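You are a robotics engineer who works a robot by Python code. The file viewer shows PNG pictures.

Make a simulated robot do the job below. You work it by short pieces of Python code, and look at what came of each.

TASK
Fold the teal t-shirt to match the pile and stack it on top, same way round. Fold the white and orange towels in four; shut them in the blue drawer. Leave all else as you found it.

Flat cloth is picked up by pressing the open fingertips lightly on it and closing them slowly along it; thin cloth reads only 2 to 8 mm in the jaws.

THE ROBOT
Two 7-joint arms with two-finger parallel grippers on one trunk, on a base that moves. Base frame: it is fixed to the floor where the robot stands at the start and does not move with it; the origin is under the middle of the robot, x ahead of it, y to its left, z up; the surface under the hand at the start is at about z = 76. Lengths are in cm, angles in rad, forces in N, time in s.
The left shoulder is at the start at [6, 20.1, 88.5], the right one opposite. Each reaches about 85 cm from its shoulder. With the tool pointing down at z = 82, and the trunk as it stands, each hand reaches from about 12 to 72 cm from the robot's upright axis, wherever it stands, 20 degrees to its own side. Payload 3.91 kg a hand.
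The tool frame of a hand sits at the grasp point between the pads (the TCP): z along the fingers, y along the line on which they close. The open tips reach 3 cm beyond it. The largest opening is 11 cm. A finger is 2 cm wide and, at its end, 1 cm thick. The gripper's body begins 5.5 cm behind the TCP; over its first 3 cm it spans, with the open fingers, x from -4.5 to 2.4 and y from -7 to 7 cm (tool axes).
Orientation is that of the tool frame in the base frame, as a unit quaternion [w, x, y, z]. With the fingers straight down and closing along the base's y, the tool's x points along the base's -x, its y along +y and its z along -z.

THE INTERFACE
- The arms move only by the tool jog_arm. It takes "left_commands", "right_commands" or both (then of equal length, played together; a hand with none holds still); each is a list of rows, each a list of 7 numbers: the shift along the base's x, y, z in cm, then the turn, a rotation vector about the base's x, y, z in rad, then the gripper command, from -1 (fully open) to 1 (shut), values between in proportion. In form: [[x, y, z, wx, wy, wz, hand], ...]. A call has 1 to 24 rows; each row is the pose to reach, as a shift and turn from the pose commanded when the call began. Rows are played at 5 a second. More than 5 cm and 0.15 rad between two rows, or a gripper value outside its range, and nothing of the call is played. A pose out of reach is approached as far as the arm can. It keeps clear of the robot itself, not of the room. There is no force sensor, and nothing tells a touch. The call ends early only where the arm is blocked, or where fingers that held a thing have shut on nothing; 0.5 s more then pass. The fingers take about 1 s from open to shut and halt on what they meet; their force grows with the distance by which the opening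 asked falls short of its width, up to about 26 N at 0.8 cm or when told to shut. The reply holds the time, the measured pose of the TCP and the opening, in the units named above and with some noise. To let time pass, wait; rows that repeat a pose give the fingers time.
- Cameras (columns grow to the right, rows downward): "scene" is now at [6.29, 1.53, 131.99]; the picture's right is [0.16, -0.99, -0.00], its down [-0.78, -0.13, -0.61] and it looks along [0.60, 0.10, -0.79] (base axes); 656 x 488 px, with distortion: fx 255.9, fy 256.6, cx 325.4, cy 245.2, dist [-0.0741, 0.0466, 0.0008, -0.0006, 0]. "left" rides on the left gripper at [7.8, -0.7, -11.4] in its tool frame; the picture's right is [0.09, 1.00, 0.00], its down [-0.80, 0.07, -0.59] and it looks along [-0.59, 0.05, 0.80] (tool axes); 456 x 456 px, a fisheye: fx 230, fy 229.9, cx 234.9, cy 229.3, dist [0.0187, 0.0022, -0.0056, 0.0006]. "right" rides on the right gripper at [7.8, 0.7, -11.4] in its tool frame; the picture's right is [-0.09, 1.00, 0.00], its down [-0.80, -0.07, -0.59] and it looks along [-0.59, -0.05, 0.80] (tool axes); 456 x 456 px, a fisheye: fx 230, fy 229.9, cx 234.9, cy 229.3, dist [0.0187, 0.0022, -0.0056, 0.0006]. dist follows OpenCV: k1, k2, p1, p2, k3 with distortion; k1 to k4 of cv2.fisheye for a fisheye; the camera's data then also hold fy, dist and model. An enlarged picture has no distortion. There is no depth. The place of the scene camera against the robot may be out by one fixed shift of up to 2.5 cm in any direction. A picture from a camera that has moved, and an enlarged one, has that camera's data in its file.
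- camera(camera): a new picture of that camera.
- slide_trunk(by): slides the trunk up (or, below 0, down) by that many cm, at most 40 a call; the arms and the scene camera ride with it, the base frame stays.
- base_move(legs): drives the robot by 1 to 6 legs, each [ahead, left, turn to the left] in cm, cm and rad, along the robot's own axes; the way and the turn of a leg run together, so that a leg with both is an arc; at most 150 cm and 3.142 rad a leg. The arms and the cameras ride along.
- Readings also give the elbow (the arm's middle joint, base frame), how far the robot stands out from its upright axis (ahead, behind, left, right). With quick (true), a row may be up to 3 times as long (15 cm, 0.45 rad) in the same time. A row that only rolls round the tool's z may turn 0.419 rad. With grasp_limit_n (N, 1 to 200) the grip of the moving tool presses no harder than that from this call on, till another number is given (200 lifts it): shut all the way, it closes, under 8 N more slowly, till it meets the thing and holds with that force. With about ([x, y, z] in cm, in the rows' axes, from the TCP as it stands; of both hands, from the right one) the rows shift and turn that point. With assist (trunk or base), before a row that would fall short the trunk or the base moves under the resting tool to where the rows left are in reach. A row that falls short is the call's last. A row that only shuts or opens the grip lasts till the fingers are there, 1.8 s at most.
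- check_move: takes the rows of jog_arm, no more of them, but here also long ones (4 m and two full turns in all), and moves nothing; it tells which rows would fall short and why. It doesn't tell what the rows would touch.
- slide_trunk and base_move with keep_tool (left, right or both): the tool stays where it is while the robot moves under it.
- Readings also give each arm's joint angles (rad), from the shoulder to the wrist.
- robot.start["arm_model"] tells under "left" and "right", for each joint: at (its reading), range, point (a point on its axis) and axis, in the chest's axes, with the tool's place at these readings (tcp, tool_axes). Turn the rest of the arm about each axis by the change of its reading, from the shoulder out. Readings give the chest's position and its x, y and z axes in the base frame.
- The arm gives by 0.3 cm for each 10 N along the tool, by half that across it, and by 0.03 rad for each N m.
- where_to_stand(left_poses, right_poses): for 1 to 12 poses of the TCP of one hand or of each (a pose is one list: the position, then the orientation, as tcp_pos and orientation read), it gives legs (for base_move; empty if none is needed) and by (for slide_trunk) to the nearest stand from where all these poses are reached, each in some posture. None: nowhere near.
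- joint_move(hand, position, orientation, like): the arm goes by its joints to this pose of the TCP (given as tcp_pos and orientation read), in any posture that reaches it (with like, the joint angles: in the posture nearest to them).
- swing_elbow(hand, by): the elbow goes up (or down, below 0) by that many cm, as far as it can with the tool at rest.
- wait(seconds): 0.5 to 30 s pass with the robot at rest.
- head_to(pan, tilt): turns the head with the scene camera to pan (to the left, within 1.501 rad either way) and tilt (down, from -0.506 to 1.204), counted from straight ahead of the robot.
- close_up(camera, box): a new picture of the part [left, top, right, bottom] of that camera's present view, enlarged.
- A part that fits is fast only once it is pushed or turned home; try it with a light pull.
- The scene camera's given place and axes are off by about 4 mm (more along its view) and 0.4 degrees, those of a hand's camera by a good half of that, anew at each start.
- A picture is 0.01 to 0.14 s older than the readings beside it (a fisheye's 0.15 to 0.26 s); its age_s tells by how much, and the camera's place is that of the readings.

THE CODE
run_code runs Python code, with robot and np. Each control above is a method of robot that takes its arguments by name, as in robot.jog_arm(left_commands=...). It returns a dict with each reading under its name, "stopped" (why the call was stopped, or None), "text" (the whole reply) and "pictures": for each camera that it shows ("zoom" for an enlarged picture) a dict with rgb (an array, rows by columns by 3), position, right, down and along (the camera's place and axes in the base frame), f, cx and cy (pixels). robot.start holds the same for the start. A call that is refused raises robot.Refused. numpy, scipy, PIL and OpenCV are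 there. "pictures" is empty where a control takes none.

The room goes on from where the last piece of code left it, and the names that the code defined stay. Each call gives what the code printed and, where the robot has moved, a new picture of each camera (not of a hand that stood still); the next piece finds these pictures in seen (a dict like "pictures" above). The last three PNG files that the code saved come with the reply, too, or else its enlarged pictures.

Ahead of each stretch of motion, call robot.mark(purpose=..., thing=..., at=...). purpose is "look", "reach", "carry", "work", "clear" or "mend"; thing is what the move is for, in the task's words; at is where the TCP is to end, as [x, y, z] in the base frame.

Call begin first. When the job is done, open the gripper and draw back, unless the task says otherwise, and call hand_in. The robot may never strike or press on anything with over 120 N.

Request:
begin()

```text
The code runs in /workdir/runs/start0.
time: 0.0
left_tcp_pos: [58.07, 26.12, 82.09]
left_orientation: [0.0, 0.0, 1.0, 0.0]
left_opening: 11.01
left_joint angles: [-0.045, 0.723, -0.105, 1.176, -0.297, 1.244, 0.061]
left_elbow: [28.3, 27.9, 112.7]
right_tcp_pos: [51.25, -16.83, 86.41]
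right_orientation: [-0.001, 0.0, 1.0, 0.0]
right_opening: 11.01
right_joint angles: [-0.251, 0.545, -0.065, 1.445, -0.326, 1.239, 0.314]
right_elbow: [23.0, -26.0, 117.2]
trunk travel left (down, up): [-32.9, 26.1]
robot x, y, heading: [-0.06, -0.18, -0.002]
stands out: [63.0, 29.0, 34.0, 33.0]
chest position: [0.21, 0.02, 88.5]
chest axes: [[1.0, 0.0, -0.0024], [0.0, 1.0, -0.0002], [0.0024, 0.0002, 1.0]]
head pan, tilt: [0.166, 0.911]
at 0 s; pictures: scene, right, left
```

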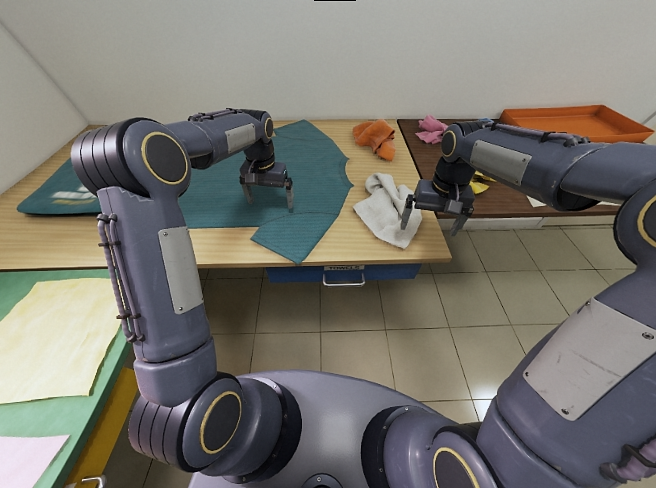

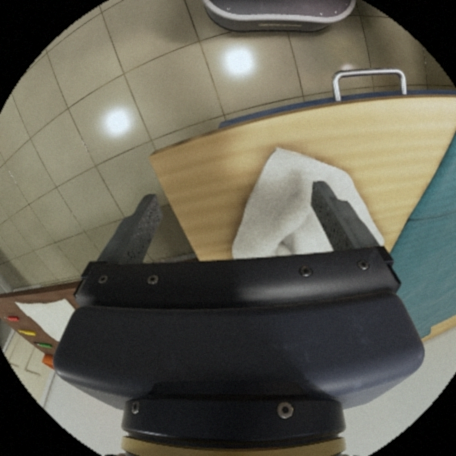

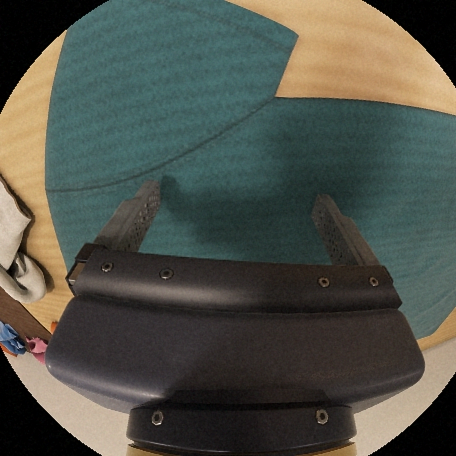

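```python
import numpy as np, cv2
from PIL import Image
print(robot.start.keys())
print(robot.start['arm_model'])
s=robot.start['pictures']['scene']
print({k:v for k,v in s.items() if k!='rgb'})
r=robot.close_up(camera='scene',box=[0,100,220,265]); 
print(r['text']); print({k:v for k,v in r['pictures']['zoom'].items() if k!='rgb'}, r['pictures']['zoom']['rgb'].shape)
r=robot.close_up(camera='scene',box=[170,100,400,290]); 
r=robot.close_up(camera='scene',box=[300,100,520,290]); 
```

```text
dict_keys(['stopped', 'text', 'time', 'left_tcp_pos', 'left_orientation', 'left_opening', 'left_joint angles', 'left_elbow', 'right_tcp_pos', 'right_orientation', 'right_opening', 'right_joint angles', 'right_elbow', 'trunk travel left (down, up)', 'robot x, y, heading', 'stands out', 'chest position', 'chest axes', 'head pan, tilt', 'pictures', 'arm_model'])
{'left': {'at': [-0.04485, 0.72187, -0.10542, 1.17722, -0.29671, 1.24512, 0.06178], 'range': [[-2.25147, 2.25147], [-1.46608, 2.05949], [-2.56563, 2.56563], [0.03491, 2.6529], [-2.86234, 2.86234], [-2.00713, 2.00713], [-3.00197, 3.00197]], 'point': [[5.82, 14.61, -15.08], [5.79, 20.12, 0.04], [12.46, 22.45, 7.31], [28.04, 27.88, 24.27], [37.5, 27.3, 21.11], [57.59, 26.07, 14.4], [57.62, 26.08, 7.4]], 'axis': [[-0.0023, 0.3427, 0.9394], [0.0456, 0.9385, -0.3423], [-0.6585, -0.2294, -0.7168], [-0.0336, 0.9604, -0.2765], [-0.9469, 0.0579, 0.3162], [0.0614, 0.9981, 0.001], [-0.0041, -0.0007, 1.0]], 'slides': [False, False, False, False, False, False, False], 'tcp': [57.67, 26.09, -6.1], 'tool_axes': [[-1.0, -0.0004, -0.0041], [-0.0004, 1.0, 0.0007], [0.0041, 0.0007, -1.0]]}, 'right': {'at': [-0.25045, 0.54419, -0.06545, 1.44478, -0.32725, 1.23883, 0.31364], 'range': [[-2.25147, 2.25147], [-1.46608, 2.05949], [-2.56563, 2.56563], [0.03491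, 2.6529], [-2.86234, 2.86234], [-2.00713, 2.00713], [-3.00197, 3.00197]], 'point': [[5.82, -14.64, -15.08], [5.79, -20.16, 0.03], [10.85, -21.91, 8.64], [22.67, -26.0, 28.72], [31.66, -23.08, 25.51], [50.76, -16.88, 18.67], [50.79, -16.87, 11.67]], 'axis': [[0.0023, 0.3431, -0.9393], [-0.2487, 0.91, 0.3318], [0.4995, -0.173, 0.8489], [-0.194, 0.9327, 0.3042], [0.9004, 0.2924, -0.3223], [-0.3089, 0.9511, -0.0001], [0.0037, 0.0011, -1.0]], 'slides': [False, False, False, False, False, False, False], 'tcp': [50.84, -16.86, -1.83], 'tool_axes': [[-1.0, -0.0004, -0.0037], [-0.0004, 1.0, 0.0011], [0.0037, 0.0011, -1.0]]}}
{'position': array([  6.29,   1.53, 131.99]), 'right': array([ 1.649e-01, -9.863e-01, -2.000e-04]), 'down': array([-0.7806, -0.1304, -0.6113]), 'along': array([ 0.6029,  0.101 , -0.7914]), 'f': 255.9, 'cx': 325.4, 'cy': 245.2, 'fy': 256.6, 'dist': array([-0.0741,  0.0466,  0.0008, -0.0006,  0.    ]), 'model': 'radial', 'age_s': 0.119}
2.89 times; it has an f, cx and cy of its own
{'position': array([  6.29,   1.53, 131.99]), 'right': array([ 1.649e-01, -9.863e-01, -2.000e-04]), 'down': array([-0.7806, -0.1304, -0.6113]), 'along': array([ 0.6029,  0.101 , -0.7914]), 'f': 740.2, 'cx': 950.9, 'cy': 430.4, 'age_s': 0.119} (489, 656, 3)
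at 0 s; pictures: 002_zoom.png, 003_zoom.png, 004_zoom.png
```

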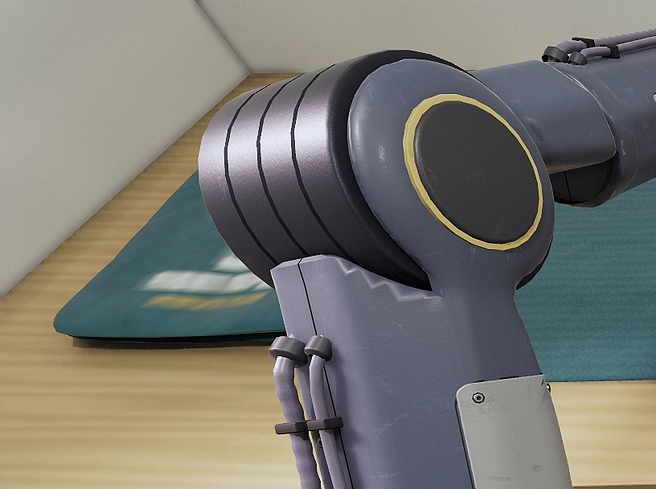

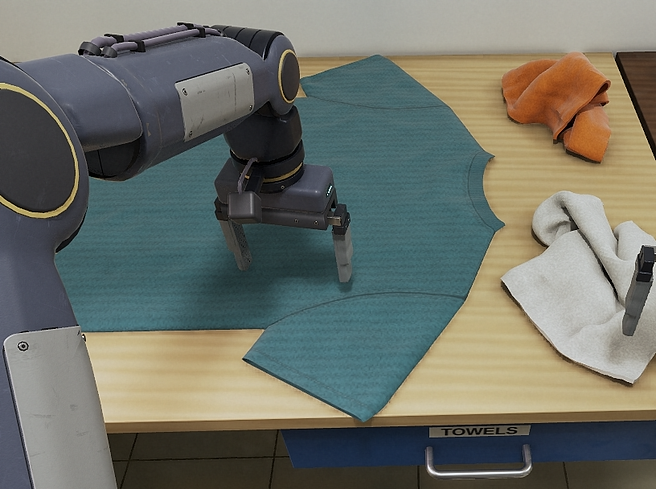

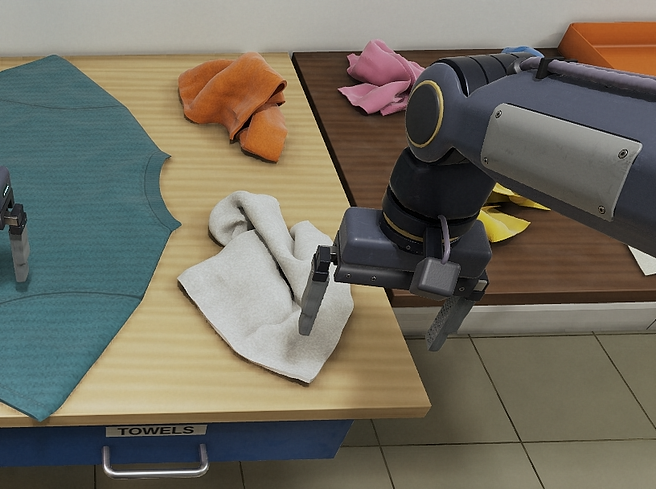

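```python
def Kd(p):
    K=np.array([[p['f'],0,p['cx']],[0,p.get('fy',p['f']),p['cy']],[0,0,1.]])
    return K
def Rm(p): return np.array([p['right'],p['down'],p['along']],float)
def ray(p,uv):
    uv=np.array(uv,float).reshape(-1,1,2)
    K=Kd(p)
    if 'dist' in p and p.get('model')!='radial' and len(p['dist'])==4:
        d=np.array(p['dist'],float)
        x=(uv[:,0,0]-K[0,2])/K[0,0]; y=(uv[:,0,1]-K[1,2])/K[1,1]
        td=np.hypot(x,y); t=td.copy()
        for i in range(20):
            f=t*(1+d[0]*t**2+d[1]*t**4+d[2]*t**6+d[3]*t**8)-td
            df=1+3*d[0]*t**2+5*d[1]*t**4+7*d[2]*t**6+9*d[3]*t**8
            t-=f/df
        s=np.sin(t)/np.maximum(td,1e-9)
        v=np.stack([x*s,y*s,np.cos(t)],1)
    elif 'dist' in p:
        n=cv2.undistortPointsIter(uv,K,np.array(p['dist'],float),None,None,(3,100,1e-9))[:,0]
        v=np.c_[n,np.ones(len(n))]
    else:
        v=np.c_[(uv[:,0,0]-K[0,2])/K[0,0],(uv[:,0,1]-K[1,2])/K[1,1],np.ones(len(uv))]
    v=v@Rm(p)
    return v/np.linalg.norm(v,axis=1,keepdims=True)
def bp(p,uv,z=76.):
    v=ray(p,uv); o=np.array(p['position'],float)
    t=(z-o[2])/v[:,2]
    return np.round(o+v*t[:,None],2)
def proj(p,P):
    P=np.array(P,float).reshape(-1,3)
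    c=(P-np.array(p['position'],float))@Rm(p).T
    K=Kd(p)
    if 'dist' in p and p.get('model')!='radial' and len(p['dist'])==4:
        d=p['dist']; r=np.hypot(c[:,0],c[:,1]); t=np.arctan2(r,c[:,2])
        td=t*(1+d[0]*t**2+d[1]*t**4+d[2]*t**6+d[3]*t**8)
        x=c[:,0]/np.maximum(r,1e-9)*td; y=c[:,1]/np.maximum(r,1e-9)*td
        bad=t>1.45
    else:
        zc=np.maximum(c[:,2],1e-6)
        x=c[:,0]/zc; y=c[:,1]/zc; bad=c[:,2]<=0.01
        if 'dist' in p:
            k1,k2,p1,p2,k3=p['dist']; r2=x*x+y*y
            bad|=r2>4
            rad=1+k1*r2+k2*r2**2+k3*r2**3
            x,y=x*rad+2*p1*x*y+p2*(r2+2*x*x), y*rad+p1*(r2+2*y*y)+2*p2*x*y
    uv=np.stack([K[0,0]*x+K[0,2],K[1,1]*y+K[1,2]],1)
    uv[bad]=-1e4
    return uv
def ortho(p,xr=(30,120),yr=(-40,110),z=76.,s=7,grid=10,name=None):
    # image: up = +x, left = +y
    H=int((xr[1]-xr[0])*s); W=int((yr[1]-yr[0])*s)
    rr,cc=np.mgrid[0:H,0:W]
    P=np.stack([xr[1]-rr/s,yr[1]-cc/s,np.full(rr.shape,z,float)],-1).reshape(-1,3)
    uv=proj(p,P).reshape(H,W,2).astype(np.float32)
    im=cv2.remap(np.ascontiguousarray(p['rgb']),uv[...,0],uv[...,1],cv2.INTER_CUBIC)
    if grid:
        ov=im.copy()
        for x in np.arange(np.ceil(xr[0]/grid)*grid,xr[1]+.01,grid):
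            r=int(round((xr[1]-x)*s)); cv2.line(ov,(0,r),(W,r),(255,255,0),1)
        for y in np.arange(np.ceil(yr[0]/grid)*grid,yr[1]+.01,grid):
            c=int(round((yr[1]-y)*s)); cv2.line(ov,(c,0),(c,H),(255,255,0),1)
        im=cv2.addWeighted(ov,.35,im,.65,0)
        for x in np.arange(np.ceil(xr[0]/grid)*grid,xr[1]+.01,grid):
            r=int(round((xr[1]-x)*s)); cv2.putText(im,'%g'%x,(2,r-2),0,.42,(255,0,0),1)
        for y in np.arange(np.ceil(yr[0]/grid)*grid,yr[1]+.01,grid):
            c=int(round((yr[1]-y)*s)); cv2.putText(im,'%g'%y,(c+2,12),0,.42,(255,0,0),1)
    if name: Image.fromarray(im).save(name)
    return im
S0=robot.start['pictures']
print({k:v for k,v in S0['left'].items() if k!='rgb'})
ortho(S0['scene'],(20,130),(-50,130),s=6,name='o1.png')
ortho(S0['left'],(30,110),(-20,100),s=7,name='o2.png')
ortho(S0['right'],(20,100),(-50,50),s=7,name='o3.png');
```

```text
{'position': array([50.24, 25.4 , 93.51]), 'right': array([-8.840e-02,  9.961e-01, -7.000e-04]), 'down': array([0.8018, 0.0715, 0.5933]), 'along': array([ 0.5911,  0.0519, -0.8049]), 'f': 230.0, 'cx': 234.9, 'cy': 229.3, 'fy': 229.9, 'dist': array([ 0.0187,  0.0022, -0.0056,  0.0006]), 'model': 'fisheye', 'age_s': 0.217}
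at 0 s; pictures: o1.png, o2.png, o3.png
```

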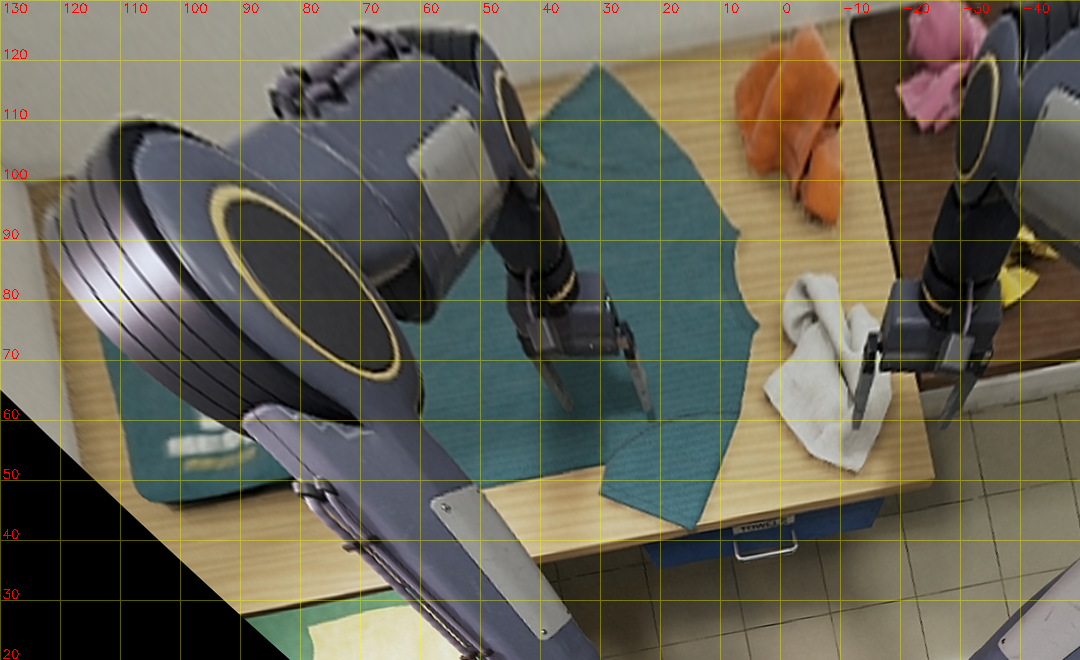

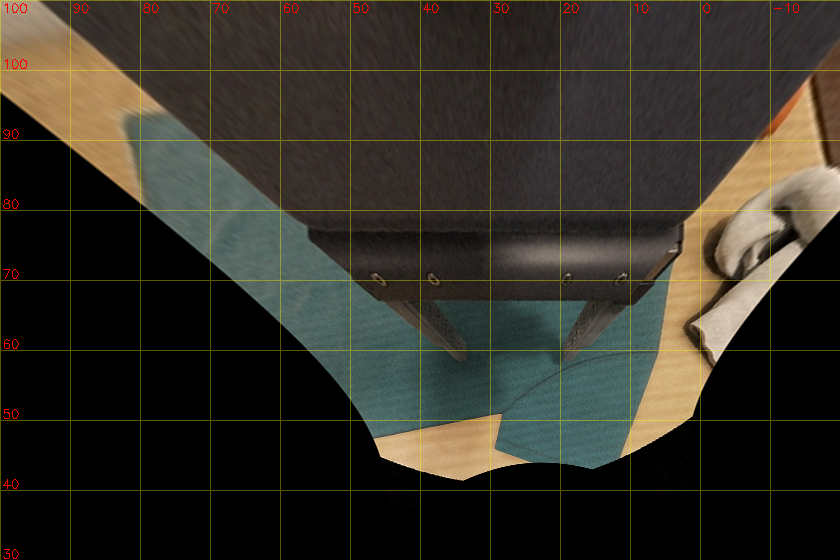

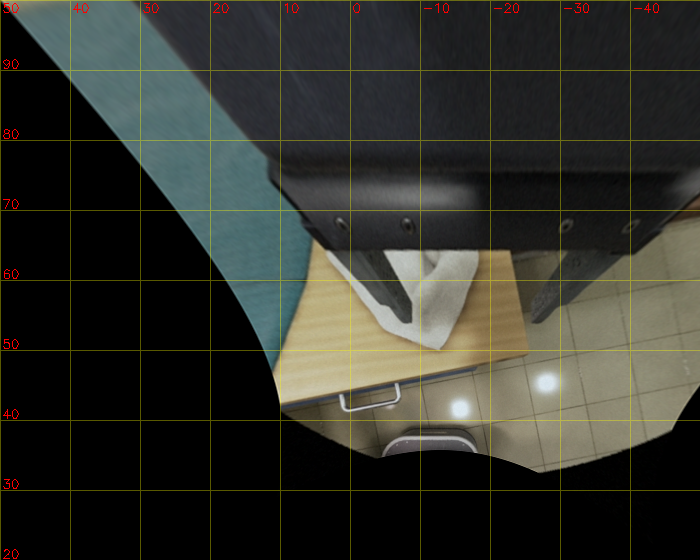

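```python
robot.mark(purpose='look',thing='the pile of folded shirts',at=[58.07,26.12,82.09])
r=robot.head_to(pan=0.95,tilt=0.8)
print(r['text'])
print(r['pictures'].keys())
```

```text
time: 1.5
left_tcp_pos: [58.06, 26.12, 82.11]
left_orientation: [-0.001, 0.0, 1.0, 0.0]
left_opening: 11.01
left_joint angles: [-0.045, 0.723, -0.105, 1.176, -0.297, 1.246, 0.061]
left_elbow: [28.3, 27.9, 112.7]
right_tcp_pos: [51.25, -16.82, 86.44]
right_orientation: [-0.001, 0.0, 1.0, 0.0]
right_opening: 11.01
right_joint angles: [-0.251, 0.545, -0.065, 1.443, -0.326, 1.241, 0.314]
right_elbow: [23.0, -26.0, 117.2]
trunk travel left (down, up): [-32.9, 26.1]
robot x, y, heading: [-0.06, -0.18, -0.002]
stands out: [63.0, 29.0, 34.0, 33.0]
chest position: [0.21, 0.02, 88.5]
chest axes: [[1.0, 0.0, -0.0024], [0.0, 1.0, -0.0002], [0.0024, 0.0002, 1.0]]
head pan, tilt: [0.949, 0.798]
dict_keys([])
at 2 s; pictures: scene
```

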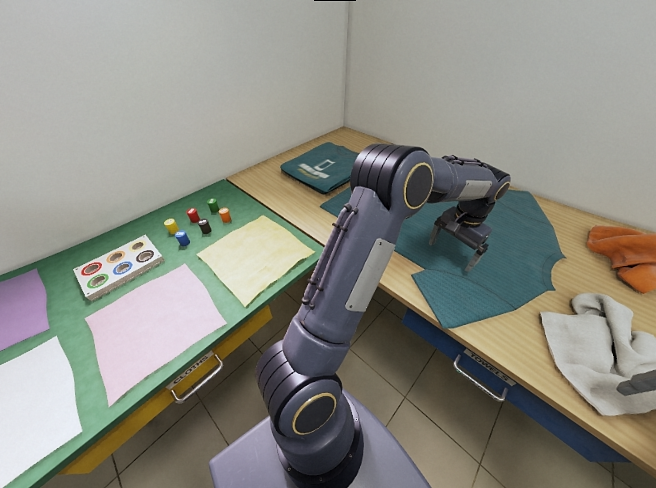

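```python
S1=seen['scene']
print({k:v for k,v in S1.items() if k!='rgb'})
ortho(S1,(-60,130),(-40,140),s=5,name='o1.png')
r=robot.close_up(camera='scene',box=[270,125,380,207]); Z1=r['pictures']['zoom']
Image.fromarray(Z1['rgb']).save('z1.png')
ortho(Z1,(35,100),(65,125),s=12,z=78,grid=5,name='o2.png');
```

```text
{'position': array([  3.08,   8.08, 133.07]), 'right': array([ 0.8129, -0.5824, -0.0018]), 'down': array([-0.4186, -0.5821, -0.6971]), 'along': array([ 0.405 ,  0.5675, -0.7169]), 'f': 255.9, 'cx': 325.4, 'cy': 245.2, 'fy': 256.6, 'dist': array([-0.0741,  0.0466,  0.0008, -0.0006,  0.    ]), 'model': 'radial', 'age_s': 0.1}
at 2 s; pictures: o1.png, z1.png, o2.png
```

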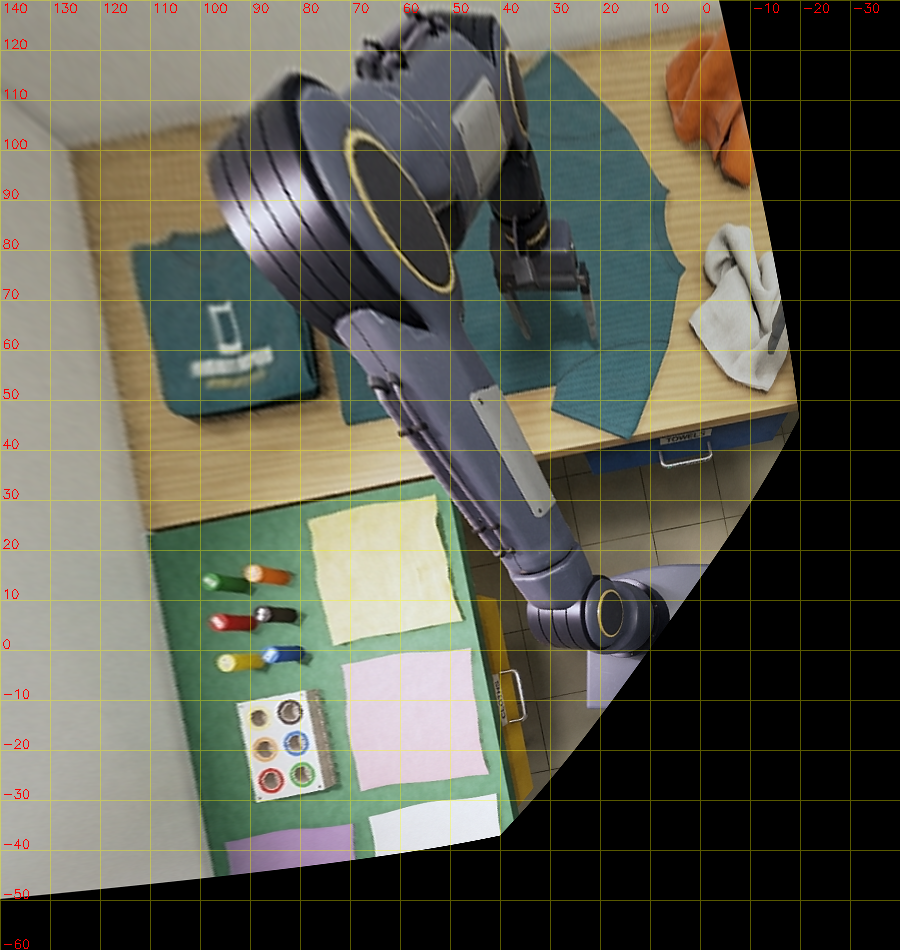

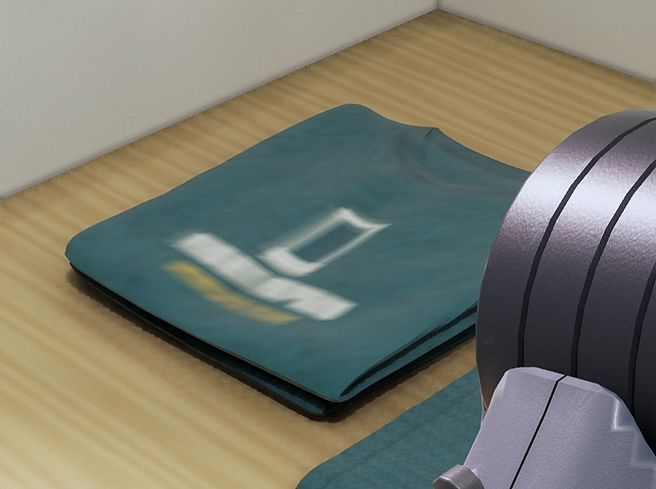

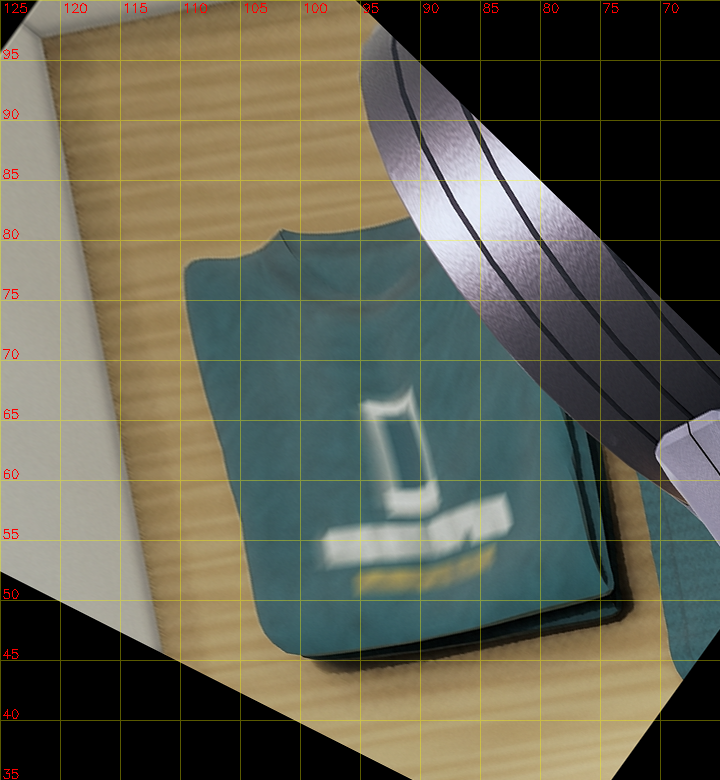

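```python
r=robot.close_up(camera='right',box=[180,0,440,130]); Z=r['pictures']['zoom']; print(Z['rgb'].shape,{k:v for k,v in Z.items() if k!='rgb'})
for z in (0,10,20,30,40):
    print(z,bp(S0['right'],[[280,31],[210,18],[350,15],[204,2],[355,2]],z))
print(bp(S0['scene'],[[300,372],[240,376],[400,393],[190,480]],76))
print(bp(S1,[[210,463],[270,418],[345,395],[427,487]],76))
```

```text
(456, 456, 3) {'position': array([ 43.55, -16.16,  97.82]), 'right': array([ 8.770e-02,  9.962e-01, -9.000e-04]), 'down': array([ 0.8025, -0.0701,  0.5926]), 'along': array([ 0.5903, -0.0527, -0.8055]), 'f': 181.3, 'cx': 67.0, 'cy': 388.6, 'age_s': 0.168}
0 [[ 22.74   2.97   0.  ]
 [ 15.35 -23.21   0.  ]
 [ 12.23  33.21   0.  ]
 [  7.74 -24.82   0.  ]
 [  5.22  36.16   0.  ]]
10 [[ 24.87   1.01  10.  ]
 [ 18.23 -22.49  10.  ]
 [ 15.43  28.16  10.  ]
 [ 11.4  -23.93  10.  ]
 [  9.14  30.81  10.  ]]
20 [[ 27.    -0.94  20.  ]
 [ 21.12 -21.77  20.  ]
 [ 18.63  23.12  20.  ]
 [ 15.06 -23.05  20.  ]
 [ 13.06  25.46  20.  ]]
30 [[ 29.13  -2.9   30.  ]
 [ 24.   -21.05  30.  ]
 [ 21.84  18.07  30.  ]
 [ 18.73 -22.16  30.  ]
 [ 16.98  20.11  30.  ]]
40 [[ 31.25  -4.86  40.  ]
 [ 26.89 -20.33  40.  ]
 [ 25.04  13.02  40.  ]
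 [ 22.39 -21.28  40.  ]
 [ 20.9   14.76  40.  ]]
[[ 16.22   8.41  76.  ]
 [ 13.4   20.15  76.  ]
 [ 15.64 -11.61  76.  ]
 [ -2.55  22.56  76.  ]]
[[-1.139e+01  2.231e+01  7.600e+01]
 [ 3.000e-02  2.213e+01  7.600e+01]
 [ 1.415e+01  1.692e+01  7.600e+01]
 [ 1.673e+01 -1.420e+00  7.600e+01]]
at 2 s; pictures: 008_zoom.png
```

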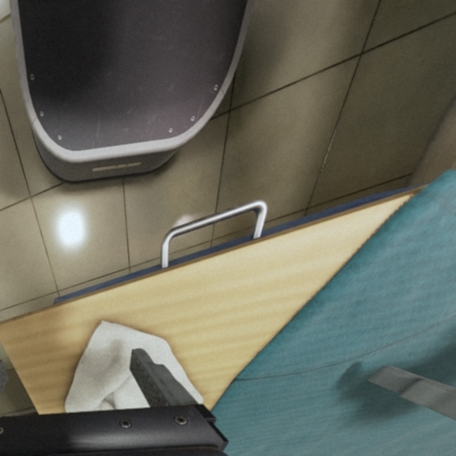

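```python
r=robot.close_up(camera='scene',box=[200,240,440,420]); Z=r['pictures']['zoom']
im=(np.clip((Z['rgb']/255.)**0.6,0,1)*255).astype(np.uint8); Image.fromarray(im).save('z1.png')
r=robot.close_up(camera='right',box=[300,0,456,156]); Z=r['pictures']['zoom']
im=(np.clip((Z['rgb']/255.)**0.6,0,1)*255).astype(np.uint8); Image.fromarray(im).save('z2.png')
im=(np.clip((S0['scene']['rgb']/255.)**0.6,0,1)*255).astype(np.uint8); Image.fromarray(im).resize((1312,976),Image.LANCZOS).save('z3.png')
```

```text
at 2 s; pictures: z1.png, z2.png, z3.png
```

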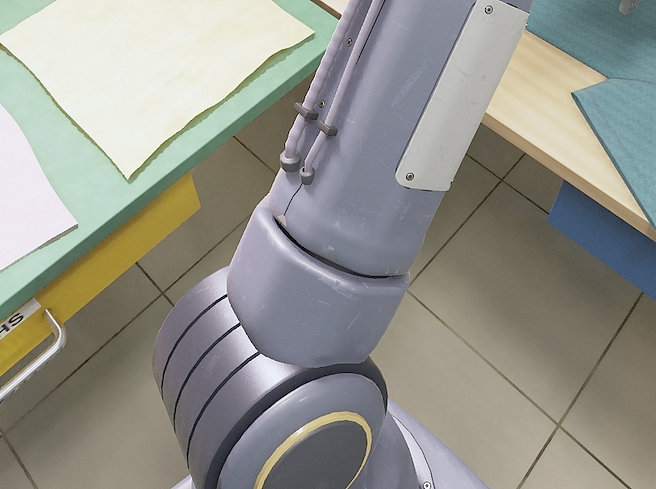

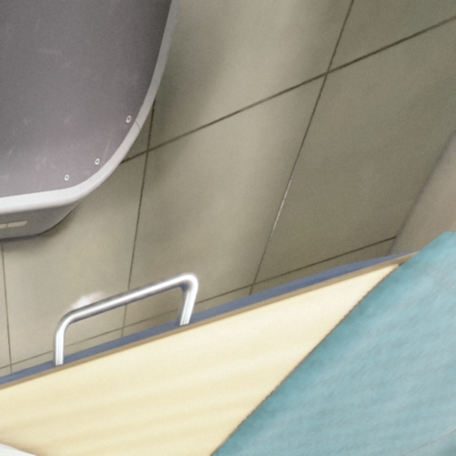

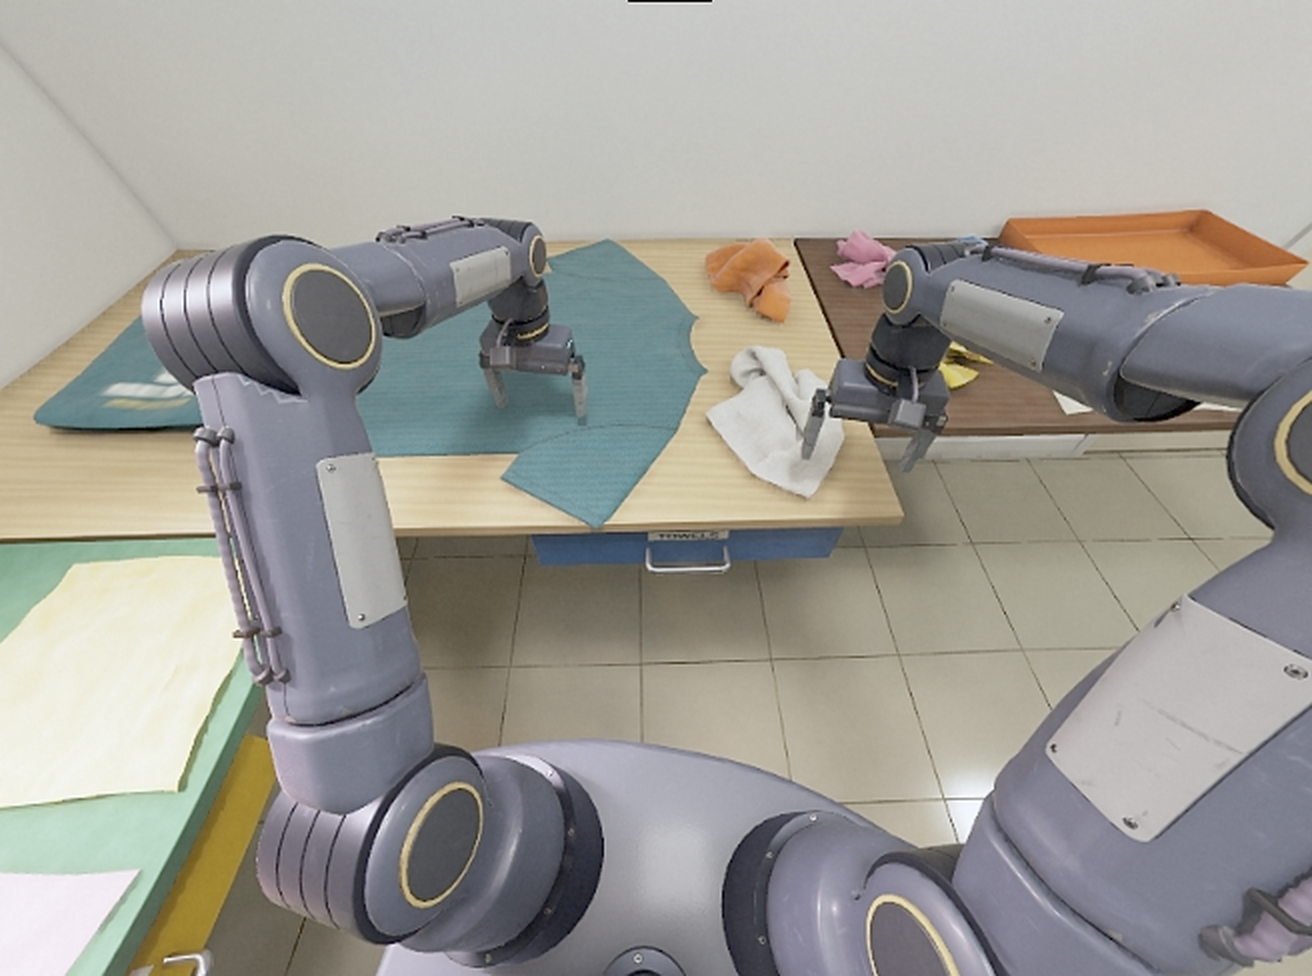

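```python
import os,json
print(os.listdir('.'))
im=Image.open('003_zoom.png'); print(im.info)
r=robot.close_up(camera='left',box=[220,10,340,130]); ZL=r['pictures']['zoom']; Image.fromarray(ZL['rgb']).resize((912,912),Image.LANCZOS).save('z1.png')
Image.open('003_zoom.png').resize((1312,978),Image.LANCZOS).save('z2.png')
Image.open('004_zoom.png').resize((1312,978),Image.LANCZOS).save('z3.png')
```

```text
['o3.png', 'now.json', '.link', '.new', '.mark', '.shown', 'z3.png', 'z1.png', 'o1.png', 'printed.txt', 'o2.png', 'pics', 'z2.png']
Traceback (most recent call last):
  File "code7", line 4, in <module>
    im=Image.open('003_zoom.png'); print(im.info)
FileNotFoundError: [Errno 2] No such file or directory: '003_zoom.png'
at 2 s; pictures: none, as the robot has not moved
```

```python
print(sorted(os.listdir('pics')))
im=Image.open('pics/003_zoom.png'); print(im.info)
r=robot.close_up(camera='left',box=[220,10,340,130]); ZL=r['pictures']['zoom']; Image.fromarray(ZL['rgb']).resize((912,912),Image.LANCZOS).save('z1.png')
Image.open('pics/003_zoom.png').resize((1312,978),Image.LANCZOS).save('z2.png')
Image.open('pics/004_zoom.png').resize((1312,978),Image.LANCZOS).save('z3.png')
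```

```text
['000_left.json', '000_left.png', '000_right.json', '000_right.png', '000_scene.json', '000_scene.png', '001_left.json', '001_left.png', '001_right.json', '001_right.png', '001_scene.json', '001_scene.png', '002_zoom.json', '002_zoom.png', '003_zoom.json', '003_zoom.png', '004_zoom.json', '004_zoom.png', '006_left.json', '006_left.png', '006_right.json', '006_right.png', '006_scene.json', '006_scene.png', '007_zoom.json', '007_zoom.png', '008_zoom.json', '008_zoom.png', '009_zoom.json', '009_zoom.png', '010_zoom.json', '010_zoom.png']
{}
at 2 s; pictures: z1.png, z2.png, z3.png
```

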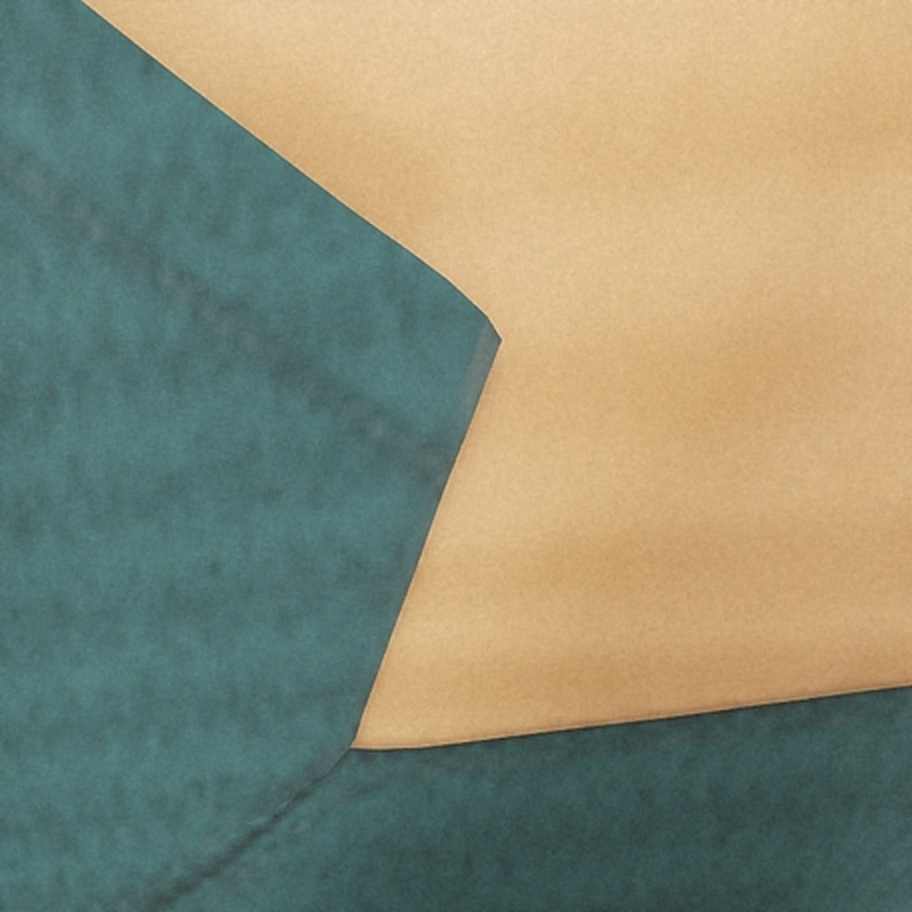

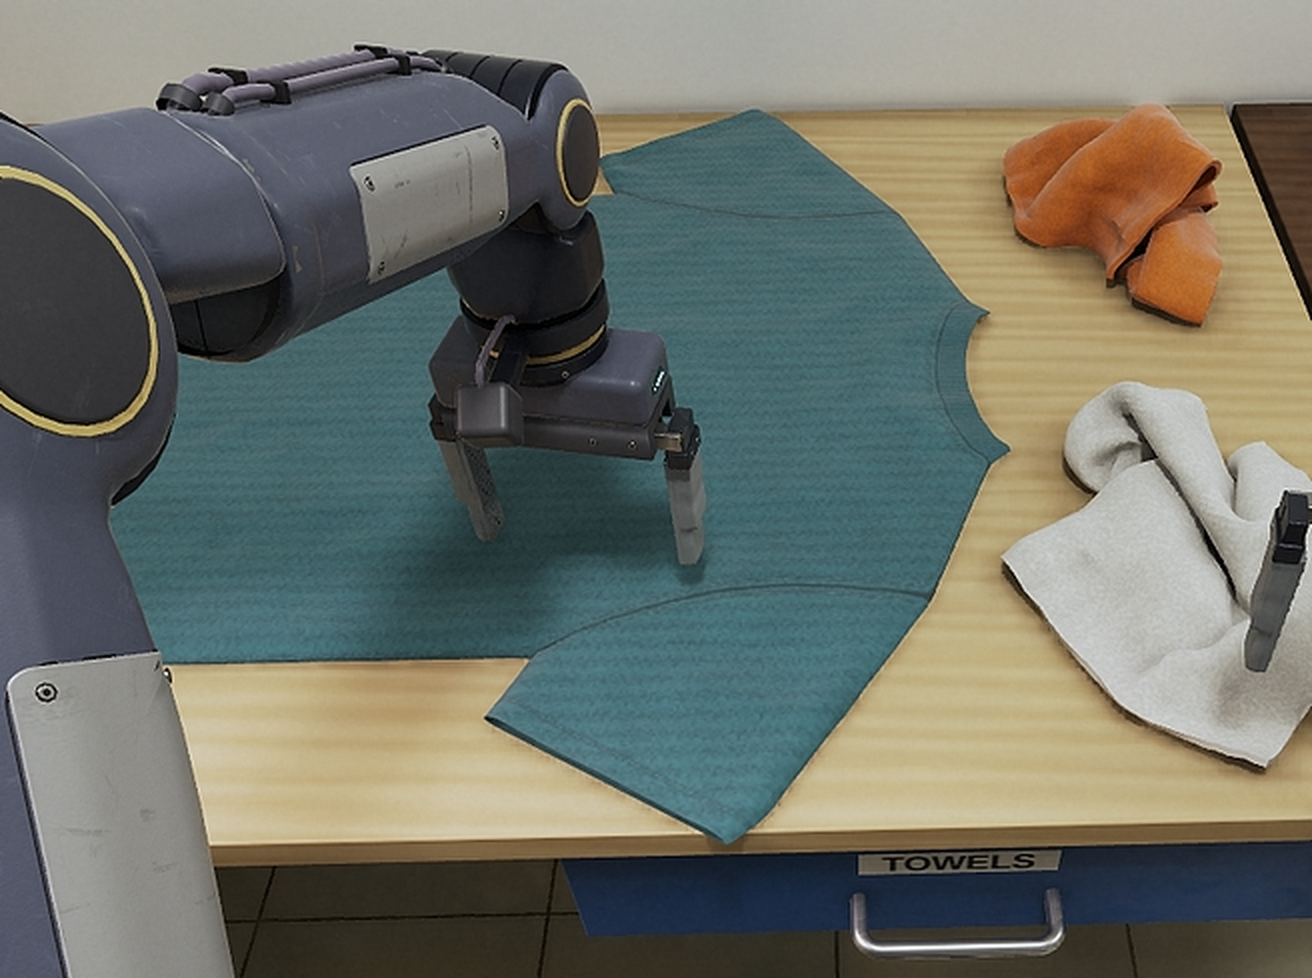

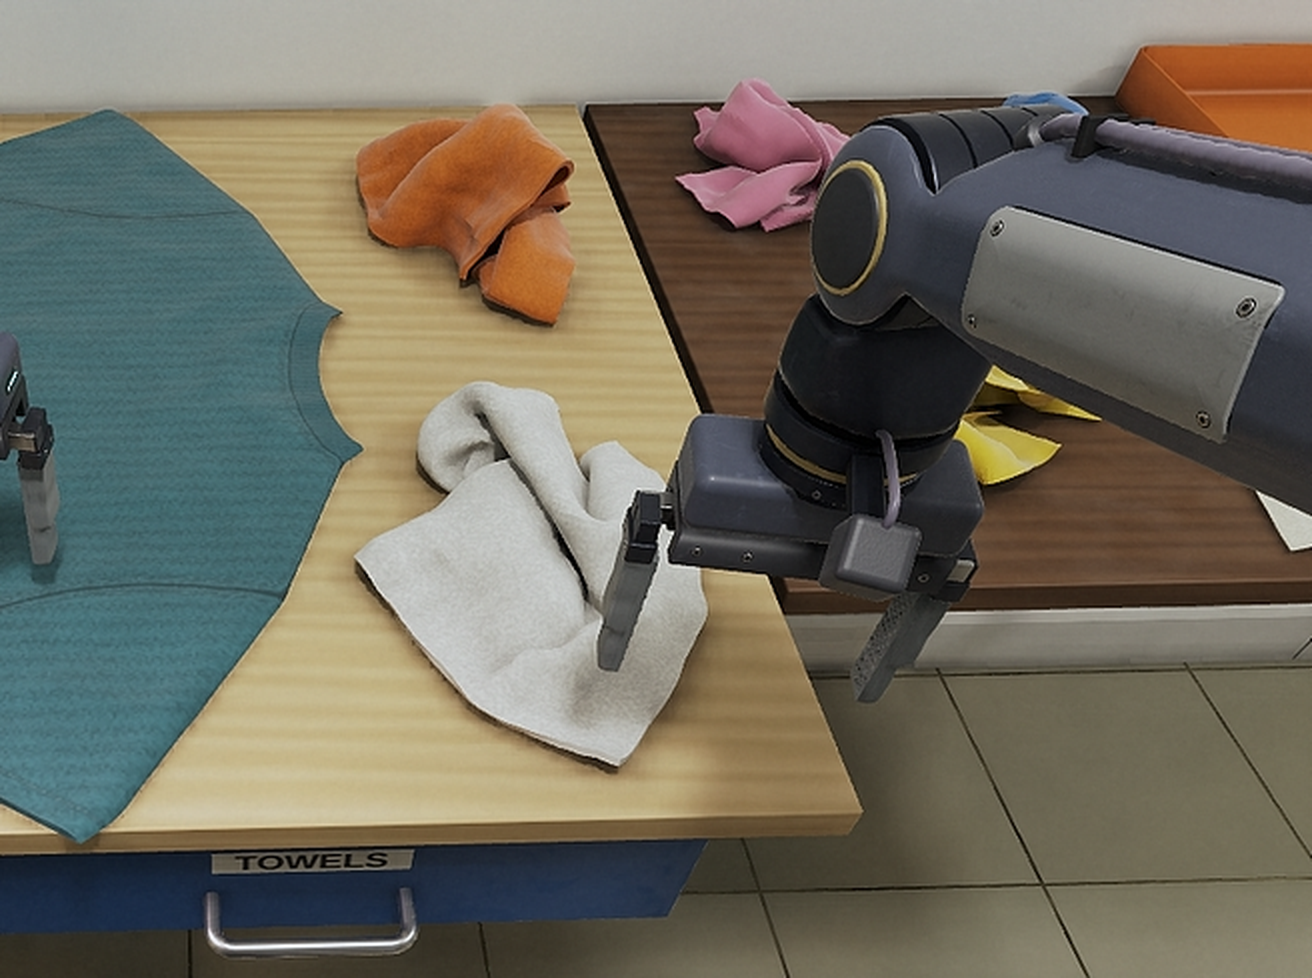

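```python
def load(n):
    d=json.load(open('pics/%s.json'%n)); d={k:(np.array(v) if isinstance(v,list) else v) for k,v in d.items()}
    d['rgb']=np.array(Image.open('pics/%s.png'%n).convert('RGB')); return d
Z3=load('003_zoom'); Z4=load('004_zoom'); print({k:v for k,v in Z3.items() if k!='rgb'})
from scipy.optimize import least_squares
from scipy.spatial.transform import Rotation as Rot
def adj(p,off,rv=(0,0,0)):
    q=dict(p); q['position']=np.array(p['position'])+off
    R=Rot.from_rotvec(np.array(rv)@Rm(p)).as_matrix()
    for k in('right','down','along'): q[k]=R@np.array(p[k])
    return q
h=lambda a:(np.array(a,float)+.5)/2-.5
obs=[(Z3,h([690,563]),[57.15,20.12,79.09]),(Z3,h([488,541]),[57.15,32.12,79.09]),(Z4,h([610,669]),[50.33,-10.83,83.41]),(Z4,h([866,701]),[50.33,-22.83,83.41])]
def res(x):
    return np.concatenate([proj(adj(p,x[:3]),P)[0]-uv for p,uv,P in obs])
s=least_squares(res,[0,0,0]); print(s.x,s.fun.round(1))
def tri(pairs):
    A=np.zeros((3,3));b=np.zeros(3);L=[]
    for p,uv in pairs:
        d=ray(p,[uv])[0];o=np.array(p['position'],float);M=np.eye(3)-np.outer(d,d);A+=M;b+=M@o;L.append((M,o))
    X=np.linalg.solve(A,b); return X.round(2),[round(float(np.linalg.norm(M@(X-o))),2) for M,o in L]
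off=s.x
print(tri([(adj(Z3,off),h([530,657])),(ZL,h([352,747]))]), bp(ZL,[h([352,747])],76.2), bp(adj(Z3,off),[h([530,657])],76.2))
print(tri([(adj(Z3,off),h([484,718])),(ZL,h([500,340]))]), bp(ZL,[h([500,340])],76.2), bp(adj(Z3,off),[h([484,718])],76.2))
print(tri([(adj(Z4,off),h([862,813])),(S0['right'],[151,156])]), bp(S0['right'],[[151,156]],76), bp(adj(Z4,off),[h([862,813])],76))
print(tri([(adj(Z3,off),h([931,598])),(S0['left'],[47,190])]), bp(S0['left'],[[47,190]],76.2), bp(adj(Z3,off),[h([931,598])],76.2))
```

```text
{'position': array([  6.29,   1.53, 131.99]), 'right': array([ 1.649e-01, -9.863e-01, -2.000e-04]), 'down': array([-0.7806, -0.1304, -0.6113]), 'along': array([ 0.6029,  0.101 , -0.7914]), 'f': 641.3, 'cx': 432.5, 'cy': 374.4, 'age_s': 0.119}
[-0.05000199 -0.19736811 -1.22266768] [-0.6  0.7  0.2 -0.3  0.8  0.1 -0.4 -0.4]
(array([50.96, 28.21, 76.47]), [0.11, 0.11]) [[50.93 28.36 76.2 ]] [[51.21 28.23 76.2 ]]
(array([46.22, 29.22, 76.57]), [0.13, 0.13]) [[46.09 29.43 76.2 ]] [[46.5  29.27 76.2 ]]
(array([ 49.78, -25.61,  75.35]), [0.08, 0.08]) [[ 49.6  -25.25  76.  ]] [[ 49.28 -25.38  76.  ]]
(array([59.73,  6.36, 76.04]), [0.02, 0.02]) [[59.62  6.55 76.2 ]] [[59.6   6.34 76.2 ]]
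at 2 s; pictures: none, as the robot has not moved
```

```python
OFF=np.array([-0.05,-0.2,-1.22])
def fix(p,heading=0.):
    c,s_=np.cos(heading),np.sin(heading)
    return adj(p,np.array([c*OFF[0]-s_*OFF[1],s_*OFF[0]+c*OFF[1],OFF[2]]))
a=bp(fix(Z4),[h([862,813]),h([300,825])]); b=bp(fix(Z3),[h([222,843])]); c=bp(fix(S1),[[226,179],[344,126]])
print(a,b,c)
d=b[0]-a[0]; print(np.arctan2(-d[0],d[1])); d=c[0]-a[0]; print(np.arctan2(-d[0],d[1]))
TH=0.192
RT=Rot.from_rotvec([0,0,TH]).as_matrix()   # table -> base
def T2B(P): return np.array(P,float)@RT.T
def B2T(P): return np.array(P,float)@RT
def tcam(p):
    q=dict(p)
    for k in('position','right','down','along'): q[k]=B2T(p[k])
    return q
print('edge',B2T(a).round(1),B2T(b).round(1),B2T(c).round(1))
z3=tcam(fix(Z3))
for n,uv in dict(A=[728,843],B=[484,718],C=[530,657],D=[931,598],E=[1009,452],E2=[990,314],D2=[896,211],A2=[755,109],B2=[602,160],C2=[612,194],side=[165,662]).items():
    print(n,bp(z3,[h(uv)],76.3))
ortho(tcam(fix(S1)),(30,130),(-40,110),s=8,z=76.2,name='o1.png');
ortho(tcam(fix(Z1)),(50,110),(50,105),s=14,z=78.5,grid=5,name='o2.png');
```

```text
[[ 49.28 -25.38  76.  ]
 [ 43.72   3.35  76.  ]] [[36.58 39.74 76.  ]] [[ 23.38 107.24  76.  ]
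 [ 98.41 122.9   76.  ]]
0.19260694732447814
0.19286728891443275
edge [[ 43.5 -34.3  76. ]
 [ 43.6  -5.1  76. ]] [[43.5 32.  76. ]] [[ 43.4 100.8  76. ]
 [120.1 101.9  76. ]]
A [[42.61  6.16 76.3 ]]
B [[51.15 19.82 76.3 ]]
C [[55.57 17.9  76.3 ]]
D [[59.62 -5.14 76.3 ]]
E [[ 72.74 -11.    76.3 ]]
E2 [[ 88.19 -11.08  76.3 ]]
D2 [[102.37  -4.82  76.3 ]]
A2 [[119.34   6.81  76.3 ]]
B2 [[110.95  19.3   76.3 ]]
C2 [[105.54  17.96  76.3 ]]
side [[55.74 38.52 76.3 ]]
at 2 s; pictures: o1.png, o2.png
```

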